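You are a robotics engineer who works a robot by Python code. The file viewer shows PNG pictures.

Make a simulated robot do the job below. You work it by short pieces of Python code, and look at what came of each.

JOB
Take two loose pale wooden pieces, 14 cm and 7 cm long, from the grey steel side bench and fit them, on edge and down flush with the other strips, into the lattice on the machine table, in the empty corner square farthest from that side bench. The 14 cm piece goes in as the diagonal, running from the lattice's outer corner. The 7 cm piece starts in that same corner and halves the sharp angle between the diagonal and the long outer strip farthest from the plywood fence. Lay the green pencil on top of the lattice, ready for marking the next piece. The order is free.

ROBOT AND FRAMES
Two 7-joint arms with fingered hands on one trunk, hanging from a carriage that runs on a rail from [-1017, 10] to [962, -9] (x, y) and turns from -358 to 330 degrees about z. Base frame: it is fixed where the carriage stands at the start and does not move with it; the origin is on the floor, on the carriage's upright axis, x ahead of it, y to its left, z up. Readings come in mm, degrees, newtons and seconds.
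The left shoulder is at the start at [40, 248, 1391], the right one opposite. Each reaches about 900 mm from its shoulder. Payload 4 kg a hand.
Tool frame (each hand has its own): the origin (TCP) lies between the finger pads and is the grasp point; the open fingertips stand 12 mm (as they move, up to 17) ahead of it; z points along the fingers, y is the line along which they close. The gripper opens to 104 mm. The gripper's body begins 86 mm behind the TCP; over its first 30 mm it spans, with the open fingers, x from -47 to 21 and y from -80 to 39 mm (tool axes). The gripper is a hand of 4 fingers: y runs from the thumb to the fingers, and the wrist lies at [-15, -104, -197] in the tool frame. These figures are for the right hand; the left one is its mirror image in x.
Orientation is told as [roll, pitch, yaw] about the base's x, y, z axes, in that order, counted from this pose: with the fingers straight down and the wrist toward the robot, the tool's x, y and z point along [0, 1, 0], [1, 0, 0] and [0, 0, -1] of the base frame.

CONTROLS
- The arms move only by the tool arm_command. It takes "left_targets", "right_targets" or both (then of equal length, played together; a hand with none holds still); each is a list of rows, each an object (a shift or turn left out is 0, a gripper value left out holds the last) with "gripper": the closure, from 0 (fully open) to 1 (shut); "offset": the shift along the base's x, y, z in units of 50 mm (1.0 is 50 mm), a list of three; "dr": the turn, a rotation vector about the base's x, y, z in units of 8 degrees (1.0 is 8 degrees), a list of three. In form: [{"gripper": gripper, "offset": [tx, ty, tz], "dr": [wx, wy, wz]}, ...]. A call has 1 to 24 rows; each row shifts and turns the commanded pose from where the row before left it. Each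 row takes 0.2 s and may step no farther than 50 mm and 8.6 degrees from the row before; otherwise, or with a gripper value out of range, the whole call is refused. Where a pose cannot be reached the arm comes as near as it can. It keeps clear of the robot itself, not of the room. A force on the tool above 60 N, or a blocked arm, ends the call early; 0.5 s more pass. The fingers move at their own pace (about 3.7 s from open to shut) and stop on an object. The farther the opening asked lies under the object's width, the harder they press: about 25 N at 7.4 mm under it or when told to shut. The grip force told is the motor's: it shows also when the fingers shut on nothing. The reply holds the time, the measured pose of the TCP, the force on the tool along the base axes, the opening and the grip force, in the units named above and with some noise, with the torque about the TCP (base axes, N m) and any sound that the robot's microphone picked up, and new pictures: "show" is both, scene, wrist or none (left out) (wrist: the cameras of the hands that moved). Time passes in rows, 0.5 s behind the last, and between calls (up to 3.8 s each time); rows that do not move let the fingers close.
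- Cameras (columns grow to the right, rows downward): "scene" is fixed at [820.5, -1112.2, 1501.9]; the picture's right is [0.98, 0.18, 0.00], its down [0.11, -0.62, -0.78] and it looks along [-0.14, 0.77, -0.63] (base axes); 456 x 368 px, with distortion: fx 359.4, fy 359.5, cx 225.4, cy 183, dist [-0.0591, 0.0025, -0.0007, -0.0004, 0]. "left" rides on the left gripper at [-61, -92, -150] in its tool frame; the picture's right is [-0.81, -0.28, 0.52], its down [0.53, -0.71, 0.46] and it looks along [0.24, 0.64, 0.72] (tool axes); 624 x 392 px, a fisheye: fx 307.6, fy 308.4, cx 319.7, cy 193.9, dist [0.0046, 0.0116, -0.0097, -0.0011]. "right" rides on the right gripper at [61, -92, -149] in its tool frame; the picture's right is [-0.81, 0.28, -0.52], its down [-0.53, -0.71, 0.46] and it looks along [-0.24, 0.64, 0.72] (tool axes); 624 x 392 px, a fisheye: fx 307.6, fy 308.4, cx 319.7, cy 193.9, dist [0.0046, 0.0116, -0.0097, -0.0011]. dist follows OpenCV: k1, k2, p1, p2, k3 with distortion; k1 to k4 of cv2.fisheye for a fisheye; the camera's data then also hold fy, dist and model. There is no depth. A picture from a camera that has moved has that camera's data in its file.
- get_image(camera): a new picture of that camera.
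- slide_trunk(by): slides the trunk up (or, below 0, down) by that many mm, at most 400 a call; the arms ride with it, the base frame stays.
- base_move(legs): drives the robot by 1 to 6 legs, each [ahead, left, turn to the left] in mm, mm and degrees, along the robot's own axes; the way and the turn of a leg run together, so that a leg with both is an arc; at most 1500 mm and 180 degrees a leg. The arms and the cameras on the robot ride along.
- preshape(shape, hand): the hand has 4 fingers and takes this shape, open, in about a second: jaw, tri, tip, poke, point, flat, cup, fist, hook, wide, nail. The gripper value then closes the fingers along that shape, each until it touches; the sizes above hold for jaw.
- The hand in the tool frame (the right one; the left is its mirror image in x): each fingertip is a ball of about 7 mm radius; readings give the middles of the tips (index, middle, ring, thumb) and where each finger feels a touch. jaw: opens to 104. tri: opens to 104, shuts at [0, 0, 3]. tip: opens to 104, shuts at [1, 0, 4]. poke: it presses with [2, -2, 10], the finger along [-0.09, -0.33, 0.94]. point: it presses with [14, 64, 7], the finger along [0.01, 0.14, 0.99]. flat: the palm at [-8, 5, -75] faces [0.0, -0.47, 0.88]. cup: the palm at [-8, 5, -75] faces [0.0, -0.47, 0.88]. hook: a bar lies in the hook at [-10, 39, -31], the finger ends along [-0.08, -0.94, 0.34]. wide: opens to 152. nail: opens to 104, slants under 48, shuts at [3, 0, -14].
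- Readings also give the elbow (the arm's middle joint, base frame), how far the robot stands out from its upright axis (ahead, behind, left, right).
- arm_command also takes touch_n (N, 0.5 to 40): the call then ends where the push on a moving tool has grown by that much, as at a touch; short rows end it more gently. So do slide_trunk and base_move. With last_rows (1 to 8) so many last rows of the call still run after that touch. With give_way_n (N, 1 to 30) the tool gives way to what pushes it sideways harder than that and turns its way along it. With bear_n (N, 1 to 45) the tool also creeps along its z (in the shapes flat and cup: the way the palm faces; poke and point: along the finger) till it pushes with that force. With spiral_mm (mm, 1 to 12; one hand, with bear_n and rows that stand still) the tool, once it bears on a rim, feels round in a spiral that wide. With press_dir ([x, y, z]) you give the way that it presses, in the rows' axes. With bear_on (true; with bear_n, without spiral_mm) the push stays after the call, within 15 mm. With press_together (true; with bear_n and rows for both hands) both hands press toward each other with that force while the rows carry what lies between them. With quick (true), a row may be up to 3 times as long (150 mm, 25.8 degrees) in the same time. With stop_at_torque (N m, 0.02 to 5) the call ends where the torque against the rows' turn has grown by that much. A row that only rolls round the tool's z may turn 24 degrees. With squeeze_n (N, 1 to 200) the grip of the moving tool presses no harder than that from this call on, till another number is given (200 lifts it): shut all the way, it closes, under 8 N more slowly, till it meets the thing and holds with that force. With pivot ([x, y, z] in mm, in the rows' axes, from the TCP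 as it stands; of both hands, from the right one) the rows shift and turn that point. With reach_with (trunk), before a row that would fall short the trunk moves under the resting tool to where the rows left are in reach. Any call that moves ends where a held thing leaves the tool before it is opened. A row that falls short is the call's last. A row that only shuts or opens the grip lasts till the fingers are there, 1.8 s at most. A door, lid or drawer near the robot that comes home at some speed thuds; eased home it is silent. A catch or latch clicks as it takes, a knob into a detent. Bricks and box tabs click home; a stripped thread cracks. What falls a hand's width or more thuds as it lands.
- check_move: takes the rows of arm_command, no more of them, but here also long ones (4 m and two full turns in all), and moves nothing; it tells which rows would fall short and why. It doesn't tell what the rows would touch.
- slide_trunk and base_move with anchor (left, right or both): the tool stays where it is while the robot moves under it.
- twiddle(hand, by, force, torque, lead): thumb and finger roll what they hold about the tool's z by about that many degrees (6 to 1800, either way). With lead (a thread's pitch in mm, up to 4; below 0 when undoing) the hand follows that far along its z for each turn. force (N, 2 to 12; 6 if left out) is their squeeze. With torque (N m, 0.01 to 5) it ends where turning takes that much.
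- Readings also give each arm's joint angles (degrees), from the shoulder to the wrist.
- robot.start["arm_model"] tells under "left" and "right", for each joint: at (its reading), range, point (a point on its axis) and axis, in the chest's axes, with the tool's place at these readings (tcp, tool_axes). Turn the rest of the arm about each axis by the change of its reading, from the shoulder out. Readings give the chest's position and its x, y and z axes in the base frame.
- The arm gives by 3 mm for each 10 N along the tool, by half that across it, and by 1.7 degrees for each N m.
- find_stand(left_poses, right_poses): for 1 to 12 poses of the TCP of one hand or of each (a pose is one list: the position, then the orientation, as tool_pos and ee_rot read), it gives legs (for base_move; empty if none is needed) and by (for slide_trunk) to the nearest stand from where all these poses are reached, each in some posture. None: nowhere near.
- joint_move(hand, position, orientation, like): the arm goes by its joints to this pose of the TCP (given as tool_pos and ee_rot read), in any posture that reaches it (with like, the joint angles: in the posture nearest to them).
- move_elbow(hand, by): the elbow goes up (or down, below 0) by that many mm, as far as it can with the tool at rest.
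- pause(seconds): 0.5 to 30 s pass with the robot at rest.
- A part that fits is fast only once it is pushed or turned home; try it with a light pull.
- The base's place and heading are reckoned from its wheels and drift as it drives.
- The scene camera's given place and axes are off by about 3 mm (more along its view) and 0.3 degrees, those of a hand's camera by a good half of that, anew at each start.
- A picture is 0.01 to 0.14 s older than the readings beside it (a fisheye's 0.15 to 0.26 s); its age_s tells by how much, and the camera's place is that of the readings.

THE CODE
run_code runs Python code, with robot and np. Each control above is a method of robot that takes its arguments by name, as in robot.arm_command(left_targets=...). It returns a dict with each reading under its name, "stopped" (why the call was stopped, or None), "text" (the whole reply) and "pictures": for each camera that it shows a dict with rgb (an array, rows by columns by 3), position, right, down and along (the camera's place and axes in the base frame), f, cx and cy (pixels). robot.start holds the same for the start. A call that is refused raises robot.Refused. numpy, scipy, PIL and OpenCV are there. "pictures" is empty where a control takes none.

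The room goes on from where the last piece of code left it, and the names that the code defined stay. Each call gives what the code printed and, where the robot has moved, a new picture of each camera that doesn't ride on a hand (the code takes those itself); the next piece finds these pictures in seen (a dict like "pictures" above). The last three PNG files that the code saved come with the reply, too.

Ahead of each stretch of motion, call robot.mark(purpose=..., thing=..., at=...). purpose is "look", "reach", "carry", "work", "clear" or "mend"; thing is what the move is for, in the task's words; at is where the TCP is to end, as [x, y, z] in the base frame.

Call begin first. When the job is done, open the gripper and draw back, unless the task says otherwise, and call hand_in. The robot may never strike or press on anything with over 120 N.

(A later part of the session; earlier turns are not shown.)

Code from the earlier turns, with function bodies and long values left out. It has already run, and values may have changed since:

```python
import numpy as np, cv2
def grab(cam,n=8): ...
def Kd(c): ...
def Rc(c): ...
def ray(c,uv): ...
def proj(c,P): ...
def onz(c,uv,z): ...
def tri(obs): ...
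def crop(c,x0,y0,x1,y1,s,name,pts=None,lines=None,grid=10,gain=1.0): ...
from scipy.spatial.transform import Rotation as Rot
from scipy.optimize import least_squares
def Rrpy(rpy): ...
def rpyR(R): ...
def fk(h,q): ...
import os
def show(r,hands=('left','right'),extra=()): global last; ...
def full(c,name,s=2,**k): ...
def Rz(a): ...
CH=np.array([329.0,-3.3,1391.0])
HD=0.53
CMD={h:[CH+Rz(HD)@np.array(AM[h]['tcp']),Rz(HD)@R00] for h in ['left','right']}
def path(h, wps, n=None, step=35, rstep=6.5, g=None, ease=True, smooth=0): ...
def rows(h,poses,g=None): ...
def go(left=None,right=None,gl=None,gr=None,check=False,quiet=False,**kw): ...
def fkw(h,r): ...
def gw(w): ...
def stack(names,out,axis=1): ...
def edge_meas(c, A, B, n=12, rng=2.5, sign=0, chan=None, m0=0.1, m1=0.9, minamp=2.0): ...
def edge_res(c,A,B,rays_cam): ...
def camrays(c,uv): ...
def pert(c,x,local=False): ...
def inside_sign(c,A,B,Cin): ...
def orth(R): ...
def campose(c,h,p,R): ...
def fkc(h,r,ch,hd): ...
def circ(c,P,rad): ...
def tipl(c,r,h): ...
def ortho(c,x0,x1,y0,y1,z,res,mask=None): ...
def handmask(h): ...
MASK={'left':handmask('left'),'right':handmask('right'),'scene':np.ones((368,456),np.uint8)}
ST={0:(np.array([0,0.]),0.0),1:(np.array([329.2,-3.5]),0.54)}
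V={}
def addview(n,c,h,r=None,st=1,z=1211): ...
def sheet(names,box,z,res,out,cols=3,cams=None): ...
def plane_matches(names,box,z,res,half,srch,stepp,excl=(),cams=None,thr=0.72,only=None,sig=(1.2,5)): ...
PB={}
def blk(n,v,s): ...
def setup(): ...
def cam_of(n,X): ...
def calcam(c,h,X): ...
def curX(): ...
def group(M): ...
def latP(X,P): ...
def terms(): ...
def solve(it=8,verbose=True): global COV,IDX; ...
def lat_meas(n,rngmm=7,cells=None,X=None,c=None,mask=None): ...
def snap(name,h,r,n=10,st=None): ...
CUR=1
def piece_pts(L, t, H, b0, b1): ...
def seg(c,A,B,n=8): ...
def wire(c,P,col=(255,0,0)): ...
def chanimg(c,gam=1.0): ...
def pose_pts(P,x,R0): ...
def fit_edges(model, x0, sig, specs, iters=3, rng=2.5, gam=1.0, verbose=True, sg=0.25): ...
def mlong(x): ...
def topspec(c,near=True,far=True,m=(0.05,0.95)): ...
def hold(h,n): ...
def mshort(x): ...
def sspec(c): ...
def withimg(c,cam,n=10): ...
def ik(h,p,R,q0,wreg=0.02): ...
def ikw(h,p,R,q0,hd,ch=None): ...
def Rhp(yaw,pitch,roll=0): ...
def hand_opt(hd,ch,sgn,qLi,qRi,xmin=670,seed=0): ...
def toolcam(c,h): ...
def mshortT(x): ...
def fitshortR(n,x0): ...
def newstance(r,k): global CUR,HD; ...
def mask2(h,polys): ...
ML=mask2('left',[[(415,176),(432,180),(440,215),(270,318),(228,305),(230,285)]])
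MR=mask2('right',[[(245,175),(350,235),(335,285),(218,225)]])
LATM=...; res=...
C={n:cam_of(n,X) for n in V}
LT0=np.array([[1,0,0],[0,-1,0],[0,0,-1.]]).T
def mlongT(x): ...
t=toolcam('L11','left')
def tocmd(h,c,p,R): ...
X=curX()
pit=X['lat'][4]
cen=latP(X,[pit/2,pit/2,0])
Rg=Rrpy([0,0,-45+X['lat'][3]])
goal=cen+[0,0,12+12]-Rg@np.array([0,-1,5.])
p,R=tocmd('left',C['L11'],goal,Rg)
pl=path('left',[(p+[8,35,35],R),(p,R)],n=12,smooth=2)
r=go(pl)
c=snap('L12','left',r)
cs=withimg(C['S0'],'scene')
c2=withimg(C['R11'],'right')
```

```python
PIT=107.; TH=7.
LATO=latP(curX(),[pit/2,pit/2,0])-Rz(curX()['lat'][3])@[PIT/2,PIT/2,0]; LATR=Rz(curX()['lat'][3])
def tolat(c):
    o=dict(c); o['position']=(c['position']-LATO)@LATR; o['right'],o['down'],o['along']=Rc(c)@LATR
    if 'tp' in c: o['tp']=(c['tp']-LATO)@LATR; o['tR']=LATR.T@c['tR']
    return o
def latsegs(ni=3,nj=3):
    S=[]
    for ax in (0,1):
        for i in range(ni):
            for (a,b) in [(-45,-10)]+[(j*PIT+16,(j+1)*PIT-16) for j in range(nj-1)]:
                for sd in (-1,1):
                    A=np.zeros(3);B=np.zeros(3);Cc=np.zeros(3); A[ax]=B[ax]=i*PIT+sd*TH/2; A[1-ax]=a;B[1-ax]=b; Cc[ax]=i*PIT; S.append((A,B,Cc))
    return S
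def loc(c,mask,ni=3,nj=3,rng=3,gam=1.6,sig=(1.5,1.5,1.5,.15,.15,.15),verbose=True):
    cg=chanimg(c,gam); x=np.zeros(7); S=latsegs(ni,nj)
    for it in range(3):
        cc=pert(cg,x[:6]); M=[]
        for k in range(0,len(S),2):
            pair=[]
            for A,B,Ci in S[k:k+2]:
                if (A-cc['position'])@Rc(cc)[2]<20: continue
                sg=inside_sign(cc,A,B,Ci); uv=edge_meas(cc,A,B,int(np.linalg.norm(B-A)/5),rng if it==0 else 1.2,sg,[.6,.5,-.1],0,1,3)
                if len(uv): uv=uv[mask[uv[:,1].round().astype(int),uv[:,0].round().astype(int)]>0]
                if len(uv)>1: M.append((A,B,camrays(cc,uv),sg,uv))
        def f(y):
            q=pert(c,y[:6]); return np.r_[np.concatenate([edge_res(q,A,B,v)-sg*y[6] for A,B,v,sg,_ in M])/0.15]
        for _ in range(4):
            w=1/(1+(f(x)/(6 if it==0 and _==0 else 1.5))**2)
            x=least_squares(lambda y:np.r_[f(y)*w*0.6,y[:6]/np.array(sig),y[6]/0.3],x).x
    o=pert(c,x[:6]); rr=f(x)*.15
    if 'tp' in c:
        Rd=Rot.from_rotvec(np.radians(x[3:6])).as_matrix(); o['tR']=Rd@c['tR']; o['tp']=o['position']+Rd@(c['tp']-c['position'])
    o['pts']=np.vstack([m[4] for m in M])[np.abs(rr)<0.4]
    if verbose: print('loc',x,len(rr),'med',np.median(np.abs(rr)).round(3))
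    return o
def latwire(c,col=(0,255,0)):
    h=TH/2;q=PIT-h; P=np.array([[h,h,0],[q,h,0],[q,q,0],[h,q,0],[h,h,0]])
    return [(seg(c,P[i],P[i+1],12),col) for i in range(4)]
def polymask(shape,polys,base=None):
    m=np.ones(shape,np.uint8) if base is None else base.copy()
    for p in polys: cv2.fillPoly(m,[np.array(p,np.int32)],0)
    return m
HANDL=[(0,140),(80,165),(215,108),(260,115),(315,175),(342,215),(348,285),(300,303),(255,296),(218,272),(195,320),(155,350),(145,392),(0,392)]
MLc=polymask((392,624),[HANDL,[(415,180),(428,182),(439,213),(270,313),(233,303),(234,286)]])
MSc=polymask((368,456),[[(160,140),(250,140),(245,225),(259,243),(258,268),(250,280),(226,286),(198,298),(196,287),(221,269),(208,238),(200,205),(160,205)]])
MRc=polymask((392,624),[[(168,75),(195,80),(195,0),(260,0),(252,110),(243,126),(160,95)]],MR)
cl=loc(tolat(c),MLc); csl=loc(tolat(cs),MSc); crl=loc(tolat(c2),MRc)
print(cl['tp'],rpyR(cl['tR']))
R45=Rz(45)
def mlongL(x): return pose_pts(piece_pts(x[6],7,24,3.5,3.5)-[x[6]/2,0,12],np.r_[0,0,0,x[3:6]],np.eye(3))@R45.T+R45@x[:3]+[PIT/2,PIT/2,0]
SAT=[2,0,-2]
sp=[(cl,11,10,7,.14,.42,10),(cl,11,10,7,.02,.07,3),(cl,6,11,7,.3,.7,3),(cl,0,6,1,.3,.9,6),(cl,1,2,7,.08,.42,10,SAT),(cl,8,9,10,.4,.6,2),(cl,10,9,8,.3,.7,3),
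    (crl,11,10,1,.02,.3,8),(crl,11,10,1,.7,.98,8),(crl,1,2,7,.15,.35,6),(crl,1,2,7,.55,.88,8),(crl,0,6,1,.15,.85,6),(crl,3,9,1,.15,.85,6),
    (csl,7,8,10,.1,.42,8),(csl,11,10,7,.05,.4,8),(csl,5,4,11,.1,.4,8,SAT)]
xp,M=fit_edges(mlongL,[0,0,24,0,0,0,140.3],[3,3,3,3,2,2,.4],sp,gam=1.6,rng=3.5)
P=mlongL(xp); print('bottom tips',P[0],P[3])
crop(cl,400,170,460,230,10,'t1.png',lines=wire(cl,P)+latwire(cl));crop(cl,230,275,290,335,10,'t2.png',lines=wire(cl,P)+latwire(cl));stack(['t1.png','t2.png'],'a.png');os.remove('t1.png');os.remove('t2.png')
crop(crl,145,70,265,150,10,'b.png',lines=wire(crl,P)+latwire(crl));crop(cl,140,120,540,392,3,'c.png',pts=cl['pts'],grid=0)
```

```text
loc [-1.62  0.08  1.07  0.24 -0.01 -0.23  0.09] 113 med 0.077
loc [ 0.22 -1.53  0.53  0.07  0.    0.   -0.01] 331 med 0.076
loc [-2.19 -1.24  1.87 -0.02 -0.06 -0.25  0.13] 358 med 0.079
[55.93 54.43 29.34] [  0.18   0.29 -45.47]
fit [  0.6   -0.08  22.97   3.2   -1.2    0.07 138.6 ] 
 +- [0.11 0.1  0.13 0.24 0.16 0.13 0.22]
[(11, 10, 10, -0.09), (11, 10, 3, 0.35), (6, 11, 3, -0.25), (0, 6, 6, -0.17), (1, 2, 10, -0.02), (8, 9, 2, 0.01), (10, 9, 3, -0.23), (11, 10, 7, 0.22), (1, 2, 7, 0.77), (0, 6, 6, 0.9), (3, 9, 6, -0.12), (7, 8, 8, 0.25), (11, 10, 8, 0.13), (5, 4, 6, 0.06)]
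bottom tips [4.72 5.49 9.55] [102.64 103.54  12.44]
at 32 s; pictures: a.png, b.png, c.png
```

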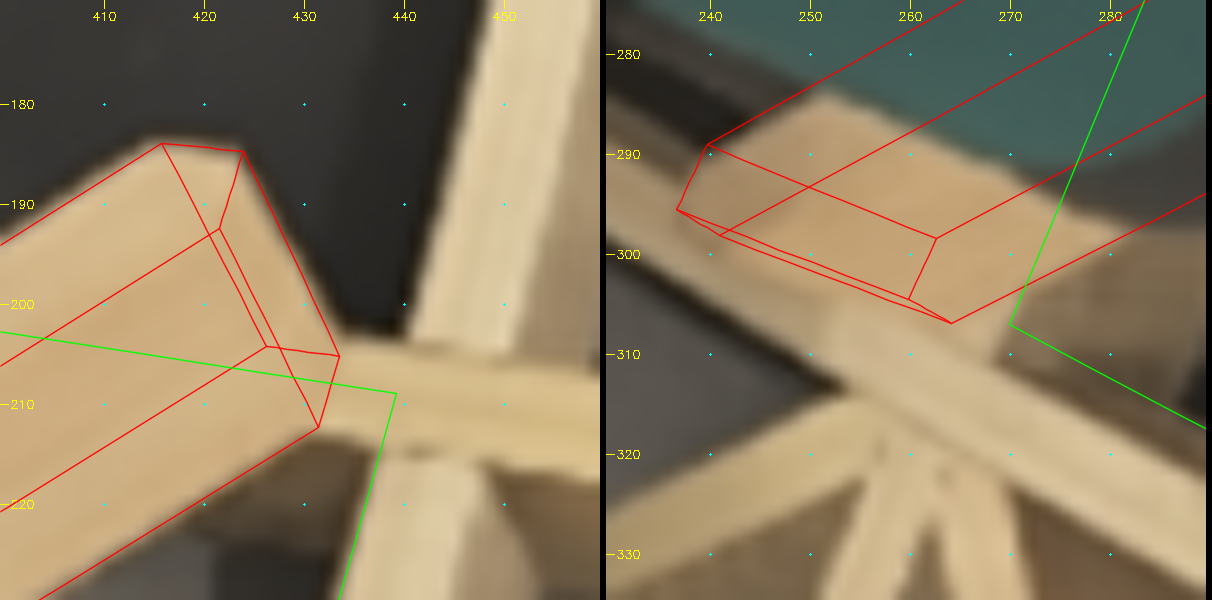

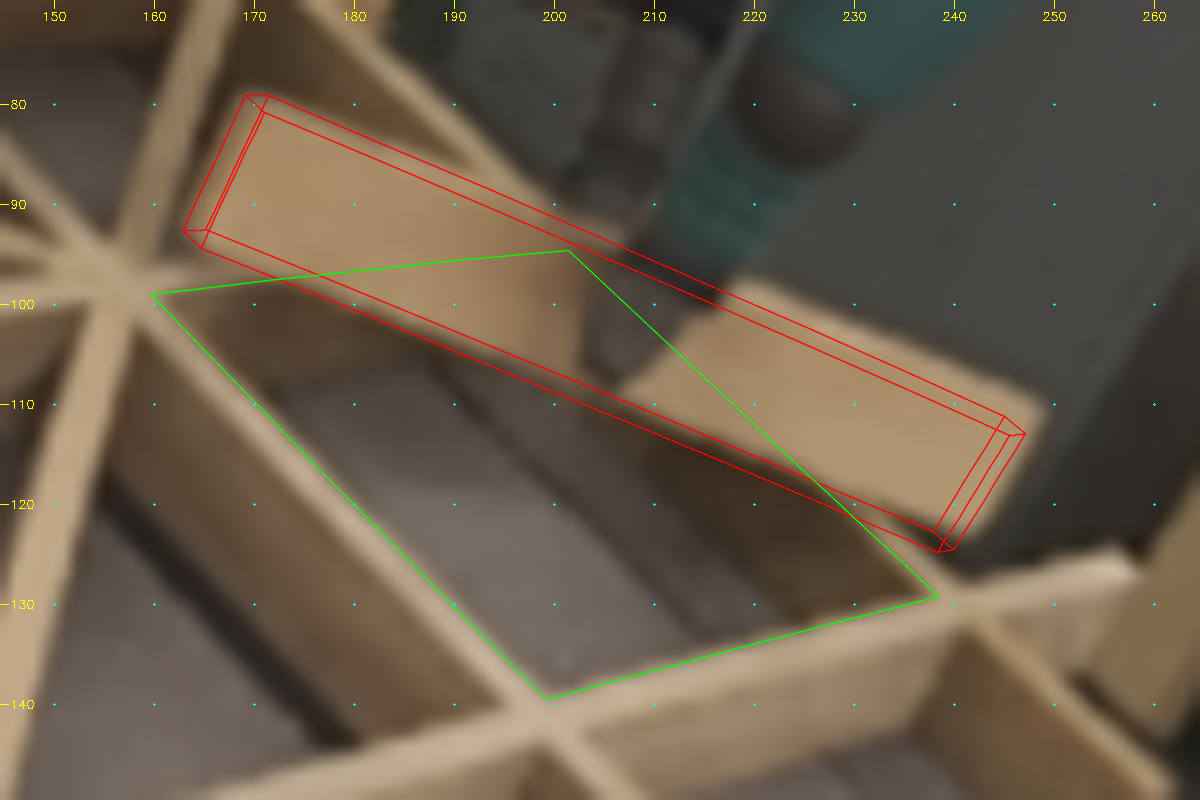

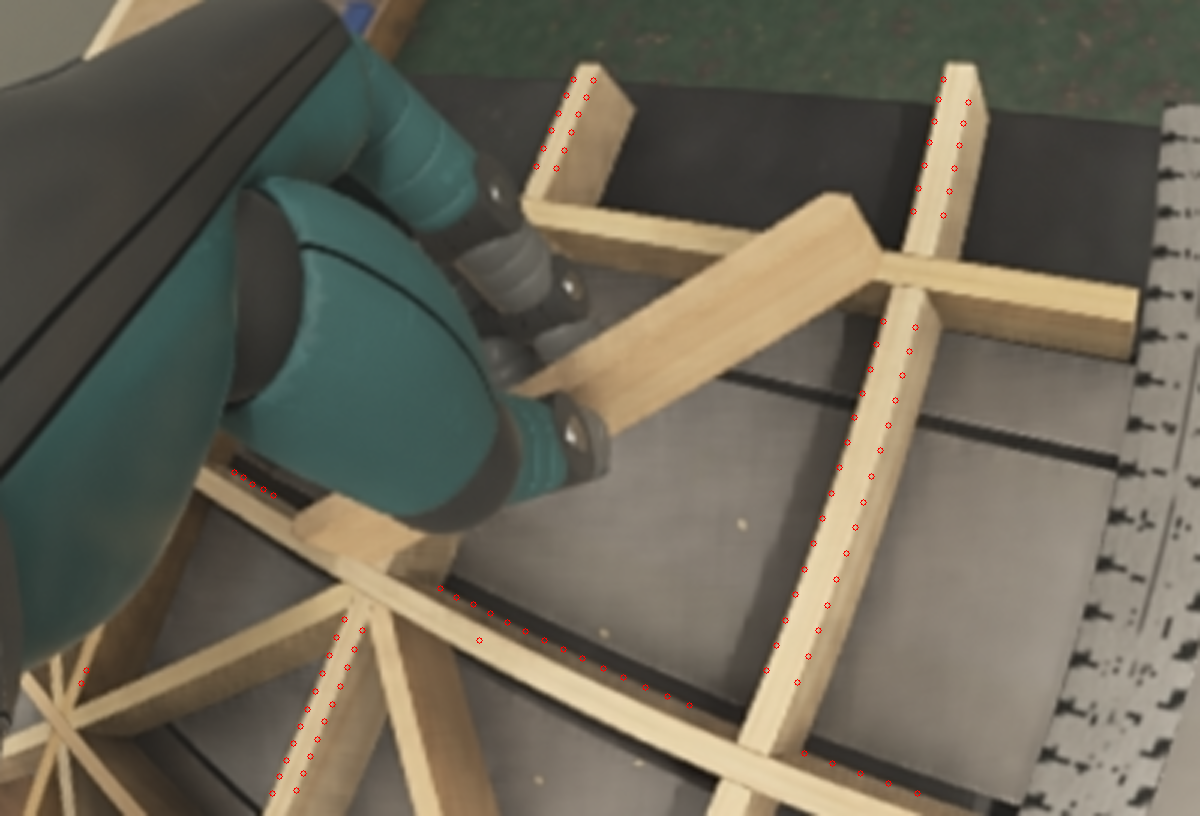

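```python
r=robot.pause(seconds=0.5); show(r,['left'])
c=snap('L13','left',r,12); cs=withimg(C['S0'],'scene',12); c2=withimg(C['R11'],'right',12)
cl=loc(tolat(c),MLc); csl=loc(tolat(cs),MSc); crl=loc(tolat(c2),MRc)
print(cl['tp'],rpyR(cl['tR']))
def spec_long(cl,crl,csl): return [(cl,11,10,7,.14,.42,10),(cl,11,10,7,.02,.07,3),(cl,6,11,7,.3,.7,3),(cl,0,6,1,.3,.9,6),(cl,1,2,7,.08,.42,10),(cl,10,9,8,.3,.7,3),
    (crl,11,10,1,.02,.3,8),(crl,11,10,1,.7,.98,8),(crl,1,2,7,.15,.35,6),(crl,1,2,7,.55,.88,8),(crl,0,6,1,.15,.85,6),(crl,3,9,1,.15,.85,6),
    (csl,7,8,10,.1,.42,8),(csl,11,10,7,.05,.4,8),(csl,5,4,11,.1,.4,8,SAT)]
xp,M=fit_edges(mlongL,[0,0,24,0,0,0,140.3],[3,3,3,3,2,2,.4],spec_long(cl,crl,csl),gam=1.6,rng=3.5)
P=mlongL(xp); print('bottom tips',P[0],P[3])
def two(c,b1,b2,s,name,**k):
    crop(c,*b1,s,'t1.png',**k);crop(c,*b2,s,'t2.png',**k);stack(['t1.png','t2.png'],name);os.remove('t1.png');os.remove('t2.png')
two(cl,(400,170,460,230),(230,275,290,335),10,'a.png',lines=wire(cl,P)+latwire(cl))
crop(crl,145,70,265,150,10,'b.png',lines=wire(crl,P)+latwire(crl));crop(cl,140,120,540,392,3,'c.png',pts=cl['pts'],grid=0)
```

```text
t 32.4 stopped: None
left pos [754.9, -675.9, 914.2] rot [-0.1, 0.1, -45.5] F [0.8, -0.2, 0.0] T [-0.03, 0.04, -0.01] w 0.0 g 12.1
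   tips [[-8.0, 7.4, 5.5], [7.8, 7.1, 4.8], [25.0, -3.5, -65.8], [-0.4, -9.5, 2.9]] q [52.5, 14.5, -26.0, 60.5, 3.3, -80.3, 46.6] elb [698.9, -242.1, 1044.0]
left_mean force [-0.17, 0.05, 0.17]
left_touch [[-9.2, 3.2, 4.7], [8.4, 2.5, 4.3], None, [-0.2, -3.9, 3.8]]
right_mean force [-0.35, -0.27, 0.14]
right_touch [[0.8, 10.6, -11.0], None, None, [1.5, -13.0, -12.0]]
base [329.6, -2.4, -79.1] chest [330.7, -3.2, 1211.8]
loc [-1.66 -0.59  0.86  0.1   0.01 -0.15  0.08] 113 med 0.06
loc [ 0.21 -1.54  0.53  0.07  0.    0.   -0.01] 328 med 0.074
loc [-2.18 -1.15  2.01  0.01 -0.08 -0.23  0.13] 356 med 0.073
[55.88 54.13 28.72] [  0.06   0.13 -45.47]
fit [  0.21   0.08  22.82   2.52  -0.2    0.17 138.11] 
 +- [0.12 0.17 0.15 0.26 0.18 0.23 0.23]
[(11, 10, 10, -0.12), (11, 10, 3, 0.37), (6, 11, 3, -0.24), (0, 6, 6, -0.11), (1, 2, 10, -0.04), (10, 9, 3, -0.1), (11, 10, 1, 1.22), (11, 10, 8, -0.1), (1, 2, 3, 1.27), (1, 2, 8, 0.57), (0, 6, 6, 1.05), (3, 9, 6, 0.03), (7, 8, 8, 0.21), (11, 10, 8, 0.14), (5, 4, 5, 0.24)]
bottom tips [ 4.56  5.14 10.58] [101.93 103.08  11.09]
at 32 s; pictures: scene, a.png, b.png, c.png
```

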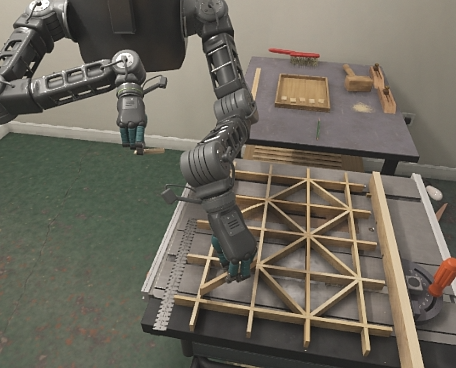

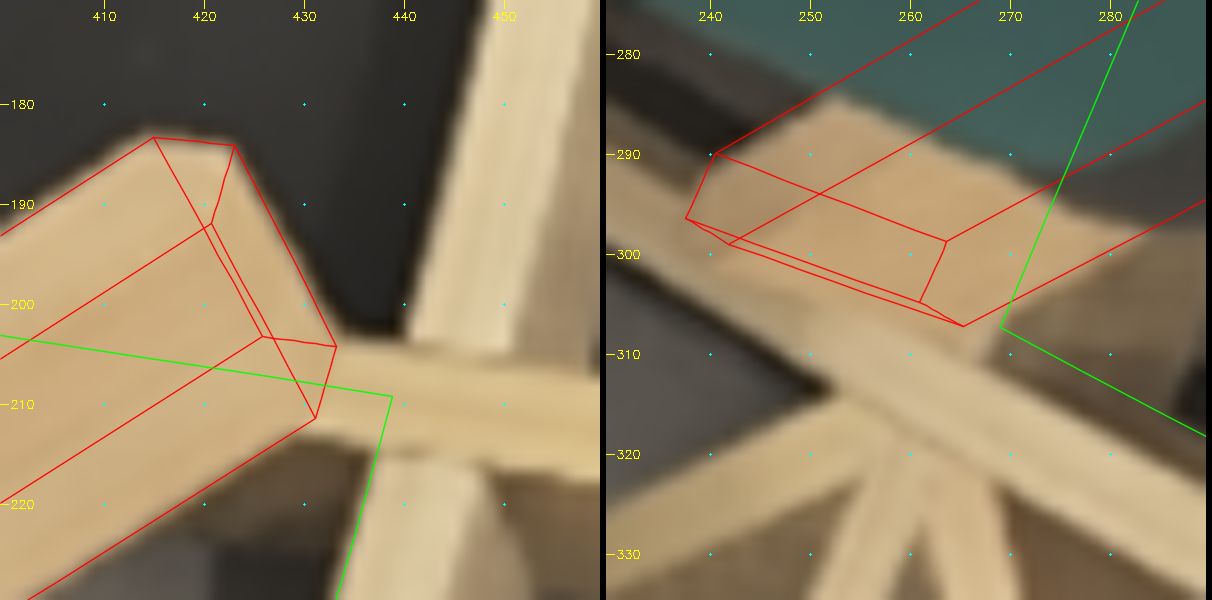

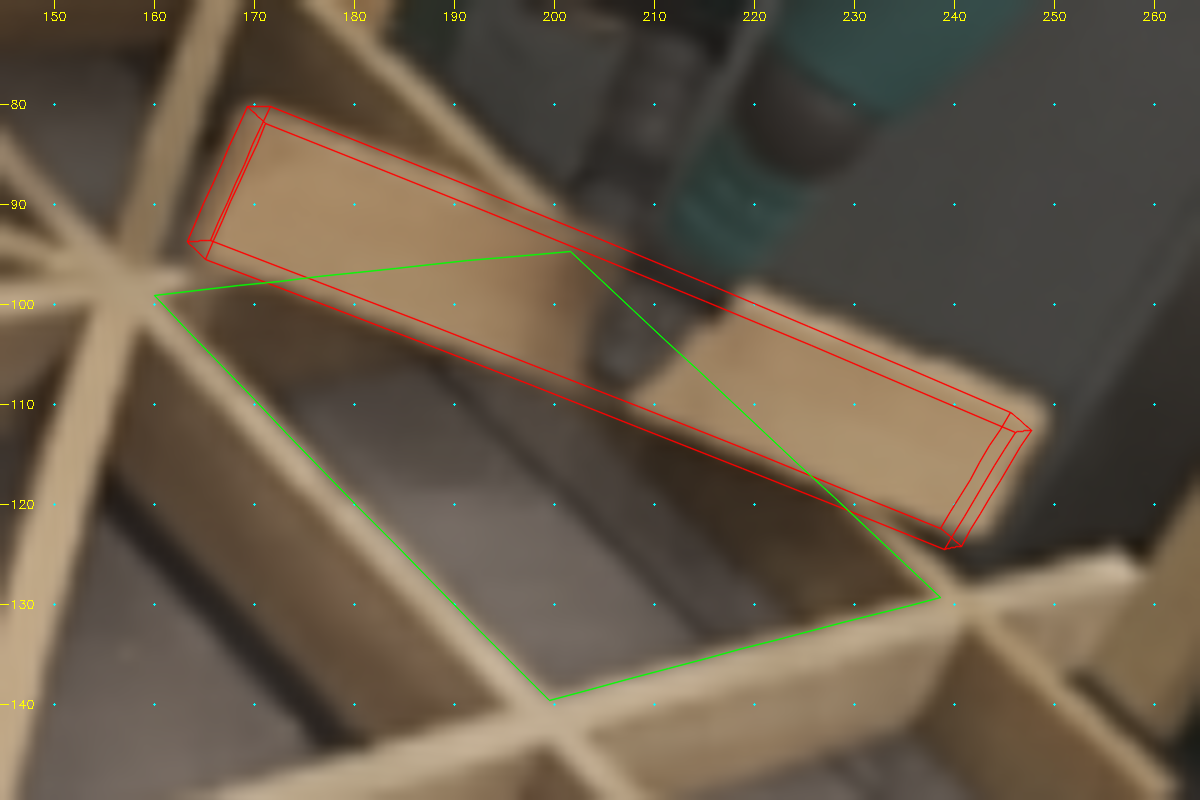

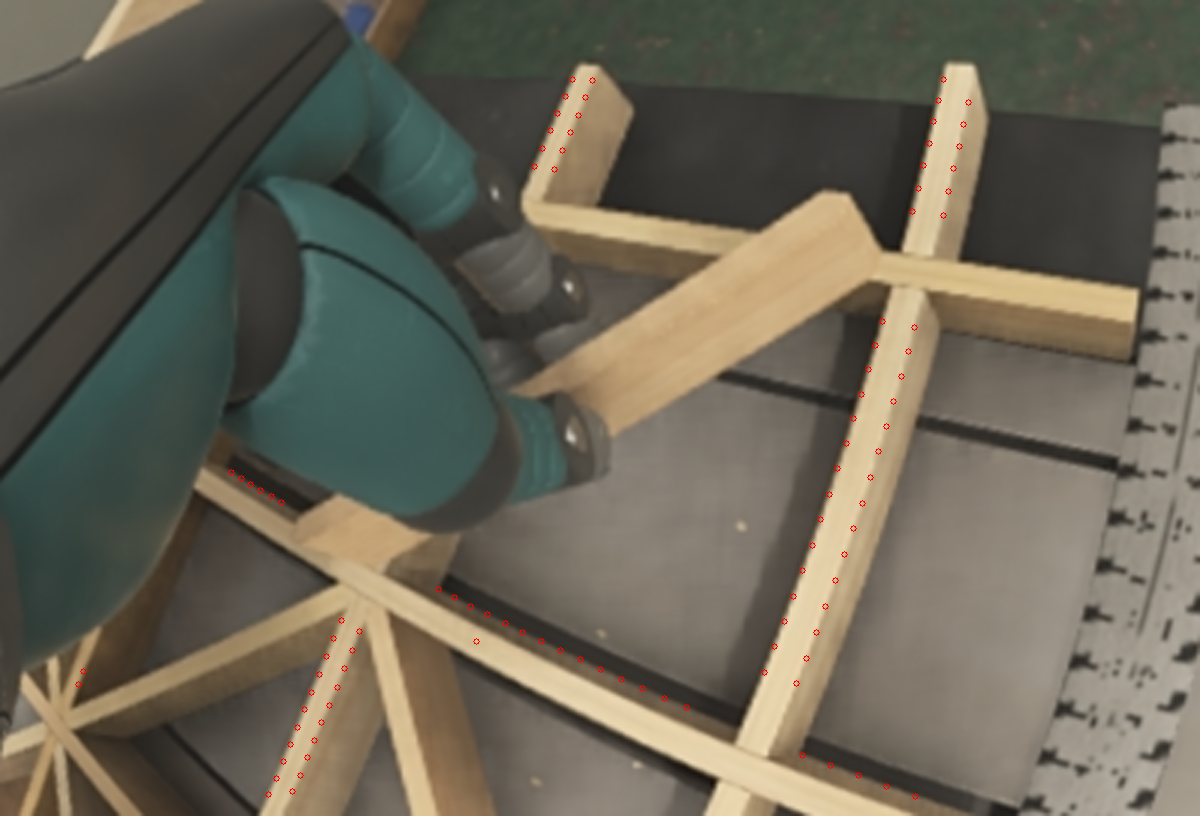

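```python
def shift(c,d):
    o=dict(c); o['position']=c['position']+d; o['tp']=c['tp']+d; return o
cl=loc(shift(tolat(c),np.array([-1.5,-4.5,0])),MLc,sig=(4,4,4,.4,.4,.4)); crl=loc(tolat(c2),MRc,sig=(4,4,4,.4,.4,.4),ni=4,nj=4)
print(cl['tp'],rpyR(cl['tR']))
xp,M=fit_edges(mlongL,[-2,-3,24,0,0,0,140.3],[5,5,5,3,2,2,.4],spec_long(cl,crl,csl),gam=1.6,rng=3.5)
xp,M=fit_edges(mlongL,np.r_[xp[:6],140.3],[5,5,5,3,2,2,.4],spec_long(cl,crl,csl),gam=1.6,rng=2)
P=mlongL(xp); print('bottom tips',P[0],P[3])
two(cl,(400,170,460,230),(230,275,290,335),10,'a.png',lines=wire(cl,P)+latwire(cl))
crop(crl,145,70,265,150,10,'b.png',lines=wire(crl,P)+latwire(crl));crop(cl,140,120,540,392,3,'c.png',pts=cl['pts'],grid=0)
```

```text
loc [-0.05  0.45  0.94  0.09  0.04 -0.17  0.02] 169 med 0.065
loc [-2.14 -1.52  2.06  0.05 -0.09 -0.21  0.12] 554 med 0.077
[55.9  50.61 28.74] [  0.03   0.15 -45.48]
fit [ -1.11  -1.87  23.34   1.77   1.73  -0.61 140.13] 
 +- [0.09 0.12 0.1  0.22 0.15 0.17 0.18]
[(11, 10, 10, -0.01), (11, 10, 3, 0.02), (6, 11, 3, -0.08), (0, 6, 6, 0.05), (1, 2, 10, -0.04), (10, 9, 3, -0.42), (11, 10, 8, 0.15), (11, 10, 7, 0.01), (1, 2, 6, 0.01), (1, 2, 8, 0.12), (0, 6, 6, -0.08), (3, 9, 6, -0.06), (7, 8, 8, 0.03), (11, 10, 8, 0.04), (5, 4, 8, 0.35)]
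fit [ -1.12  -1.87  23.34   1.78   1.74  -0.62 140.13] 
 +- [0.09 0.12 0.1  0.22 0.14 0.17 0.18]
[(11, 10, 10, -0.01), (11, 10, 3, 0.02), (6, 11, 3, -0.08), (0, 6, 6, 0.05), (1, 2, 10, -0.04), (10, 9, 3, -0.41), (11, 10, 8, 0.15), (11, 10, 7, 0.01), (1, 2, 6, 0.01), (1, 2, 8, 0.12), (0, 6, 6, -0.09), (3, 9, 6, -0.06), (7, 8, 8, 0.03), (11, 10, 8, 0.04), (5, 4, 8, 0.35)]
bottom tips [ 3.48  2.39 13.49] [103.55 100.4    9.21]
at 32 s; pictures: a.png, b.png, c.png
```

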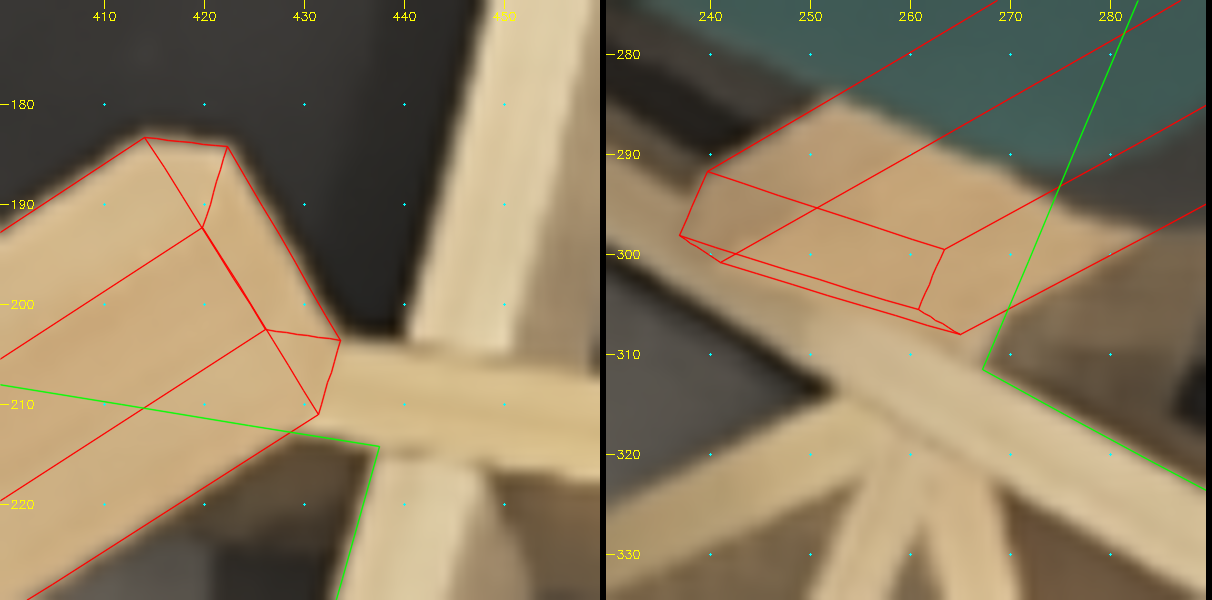

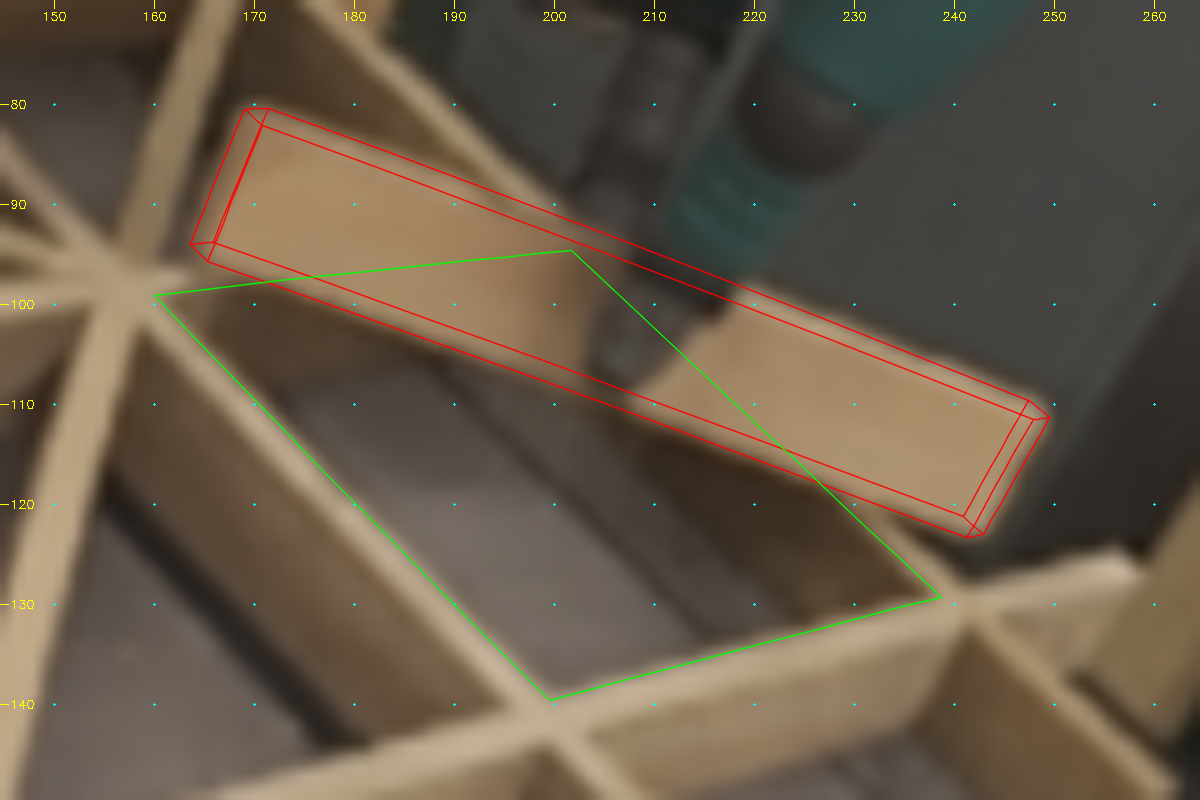

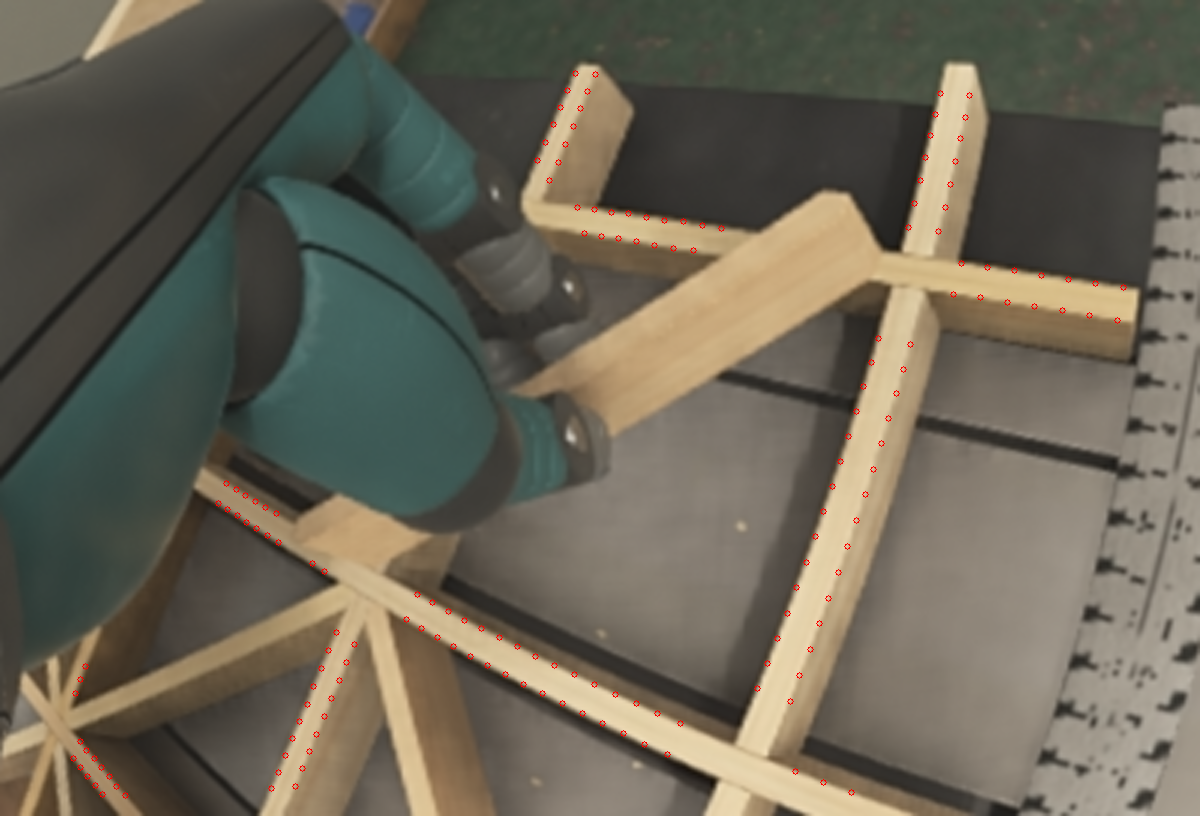

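```python
def Tlong(x): return R45@np.array(x[:3])+[PIT/2,PIT/2,0], R45@Rot.from_rotvec(np.radians(x[3:6])).as_matrix()
def servo(h,cl,Tcur,Tgoal):
    dR=Tgoal[1]@Tcur[1].T; tp=Tgoal[0]+dR@(cl['tp']-Tcur[0])
    return CMD[h][0]+LATR@(tp-cl['tp']), LATR@dR@LATR.T@CMD[h][1], tp, dR@cl['tR']
def latcam(h,img,tp,tR):
    o=calcam(campose(img,h,tp,tR),h,curX()); return o
def hull(c,P,pad=4):
    uv=proj(c,P); uv=np.vstack([uv+d for d in ([pad,0],[-pad,0],[0,pad],[0,-pad])]); return cv2.convexHull(uv.astype(np.int32)).reshape(-1,2)
def measure_long(tp,tR,x0,spec=None,rng=2.5):
    global cl,csl,crl,xp
    cl=latcam('left',grab('left',10),tp,tR); cl=loc(cl,polymask((392,624),[HANDL,hull(cl,mlongL(np.r_[x0,140.3]),6)]),sig=(4,4,4,.4,.4,.4))
    csl=withimg(csl,'scene'); crl=withimg(crl,'right')
    crl=loc(crl,polymask((392,624),[hull(crl,mlongL(np.r_[x0,140.3])),[(185,125),(180,0),(260,0),(235,110)]],MR),sig=(1,1,1,.1,.1,.1),ni=4,nj=4)
    xp,M=fit_edges(mlongL,np.r_[x0,140.2],[3,3,3,2,2,2,.15],(spec or spec_long)(cl,crl,csl),gam=1.6,rng=rng)
    P=mlongL(xp); print('tcp',cl['tp'],rpyR(cl['tR']),'want',tp,rpyR(tR)); print('gaps outer',P[0][:2]-3.5,P[0][2],'inner',103.5-P[3][:2],P[3][2])
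    a=proj(cl,P[0]).astype(int); b=proj(cl,P[3]).astype(int)
    two(cl,(a[0]-32,a[1]-32,a[0]+28,a[1]+28),(b[0]-32,b[1]-30,b[0]+28,b[1]+30),10,'a.png',lines=wire(cl,P)+latwire(cl))
    crop(crl,145,70,265,150,10,'b.png',lines=wire(crl,P)+latwire(crl)); crop(csl,185,245,275,315,12,'c.png',lines=wire(csl,P)+latwire(csl))
robot.mark(purpose='carry',thing='14 cm wooden piece',at=[755,-675,880])
xg=[0,0,14.3,0,0,0]
p,R,tp,tR=servo('left',cl,Tlong(xp),Tlong(xg))
pl=path('left',[(p,R)],n=3); r=go(pl+[pl[-1]])
measure_long(tp,tR,xg)
```

```text
t 33.4 stopped: None
left pos [752.6, -675.5, 904.7] rot [1.8, -1.8, -44.4] F [-0.2, 0.0, -0.3] T [-0.01, -0.01, -0.02] w 0.0 g 12.6
   tips [[-8.0, 7.4, 5.5], [7.8, 7.1, 4.8], [25.0, -3.5, -65.8], [-0.4, -9.5, 2.9]] q [51.9, 13.9, -27.6, 60.5, 0.4, -80.2, 48.8] elb [697.4, -242.5, 1035.2]
left_touch [[-8.6, 2.6, 5.0], [8.3, 1.8, 4.1], None, [-0.1, -4.0, 3.0]]
right_touch [[0.5, 11.2, -11.6], None, None, [1.8, -13.0, -11.9]]
left joints allow a turn about the tool's z of [90.0, -40.0]
base [329.6, -2.4, -79.1] chest [330.5, -3.2, 1211.9]
left cmd [ 751.34 -676.45  903.05] [  1.72  -1.85 -44.85] fk [ 751.59 -675.28  904.91] [  1.66  -1.78 -44.57]
loc [-1.81 -1.46  0.6  -0.08  0.08  0.36  0.01] 170 med 0.06
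loc [ 0.2   0.01 -0.03 -0.    0.01 -0.02  0.11] 458 med 0.075
fit [ -1.96   0.67  14.86   0.04   0.16   0.31 140.27] 
 +- [0.09 0.13 0.12 0.23 0.17 0.18 0.15]
[(11, 10, 10, -0.06), (11, 10, 3, 0.17), (6, 11, 3, -0.07), (0, 6, 5, 0.16), (1, 2, 10, -0.03), (11, 10, 8, 0.1), (11, 10, 7, -0.05), (1, 2, 6, 0.07), (1, 2, 8, 0.16), (0, 6, 6, -0.02), (3, 9, 4, -0.09), (7, 8, 8, 0.08), (11, 10, 8, 0.07), (5, 4, 8, 0.14)]
tcp [53.25 51.81 20.24] [  1.66  -1.63 -44.51] want [55.14 52.75 19.78] [  1.78  -1.63 -44.88]
gaps outer [-1.22 -0.79] 3.052970052001454 inner [2.57 1.07] 2.6704828557176707
at 33 s; pictures: scene, a.png, b.png, c.png
```

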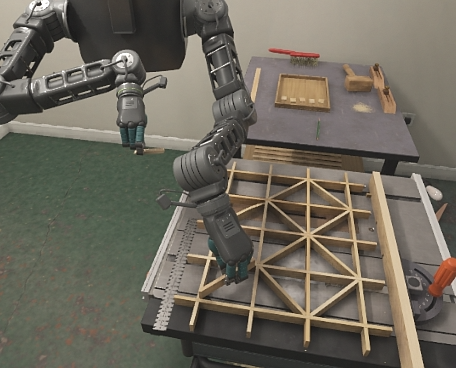

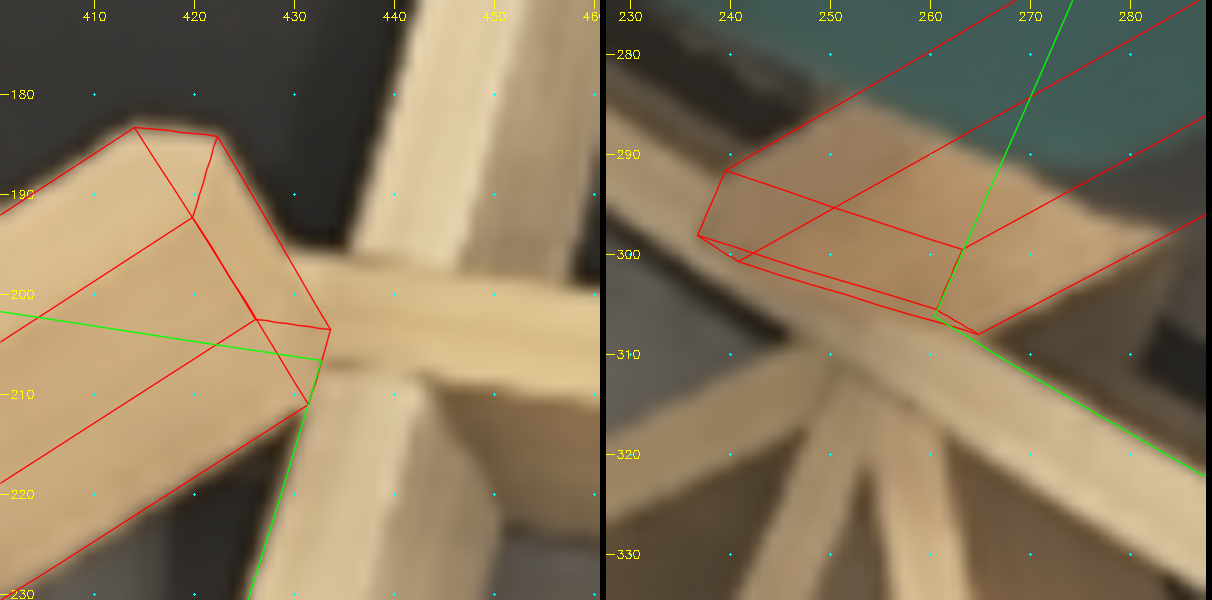

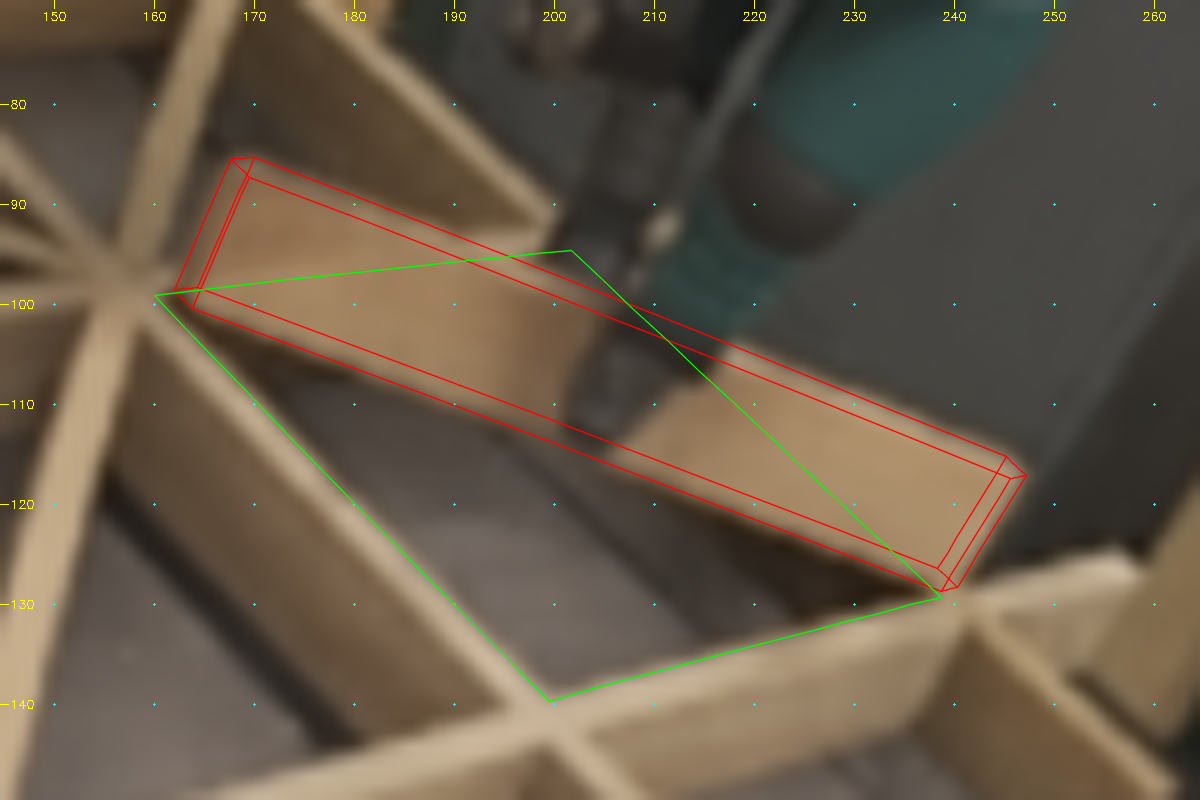

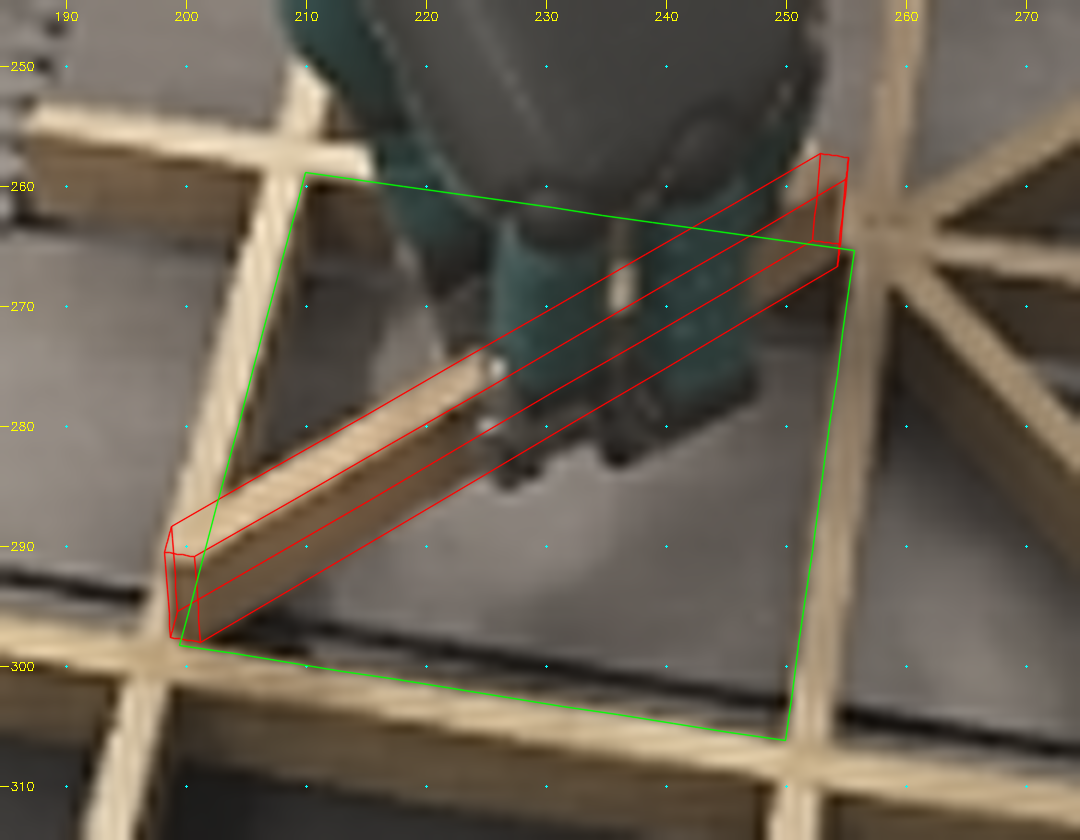

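```python
xg=[0,0,13.2,0,0,0]
p,R,tp,tR=servo('left',cl,Tlong(xp),Tlong(xg))
pl=path('left',[(p,R)],n=2); r=go(pl+[pl[-1]])
measure_long(tp,tR,xg)
```

```text
t 34.2 stopped: None
left pos [755.4, -674.5, 904.2] rot [1.8, -1.7, -45.0] F [-0.1, 0.2, -0.5] T [0.01, 0.01, 0.0] w 0.0 g 12.0
   tips [[-8.0, 7.4, 5.5], [7.8, 7.1, 4.8], [25.0, -3.5, -65.8], [-0.4, -9.5, 2.9]] q [51.7, 14.3, -27.5, 60.6, 0.8, -79.8, 48.2] elb [697.6, -244.6, 1036.2]
left_touch [[-8.5, 3.1, 5.2], [7.5, 3.0, 3.8], None, [-0.4, -3.8, 2.9]]
right_touch [[0.5, 11.0, -11.1], None, None, [2.7, -13.6, -11.4]]
left joints allow a turn about the tool's z of [90.0, -40.0]
base [329.6, -2.4, -79.1] chest [330.6, -3.3, 1211.8]
left cmd [ 753.19 -675.55  901.39] [  1.87  -1.89 -45.16] fk [ 754.89 -674.39  903.44] [  1.74  -1.74 -45.02]
loc [ 0.73 -0.18  0.78  0.01 -0.01 -0.16  0.02] 172 med 0.055
loc [ 0.06  0.22 -0.04  0.01 -0.01  0.01  0.11] 466 med 0.07
fit [ -0.04  -0.91  13.84  -0.08   0.07  -0.21 140.02] 
 +- [0.1  0.13 0.12 0.22 0.17 0.18 0.18]
[(11, 10, 10, -0.03), (11, 10, 2, 0.02), (6, 11, 3, -0.08), (0, 6, 4, 0.01), (1, 2, 10, -0.05), (10, 9, 1, -0.07), (11, 10, 8, 0.08), (11, 10, 8, -0.08), (1, 2, 6, 0.1), (1, 2, 8, 0.2), (0, 6, 6, 0.02), (3, 9, 5, 0.19), (7, 8, 8, 0.06), (11, 10, 8, 0.07), (5, 4, 8, 0.15)]
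tcp [55.78 52.22 19.38] [  1.83  -1.67 -44.99] want [55.1  52.71 18.58] [  1.82  -1.67 -44.83]
gaps outer [ 0.93 -0.02] 1.9298917995499032 inner [-0.3   1.38] 1.759088227679305
at 34 s; pictures: scene, a.png, b.png, c.png
```

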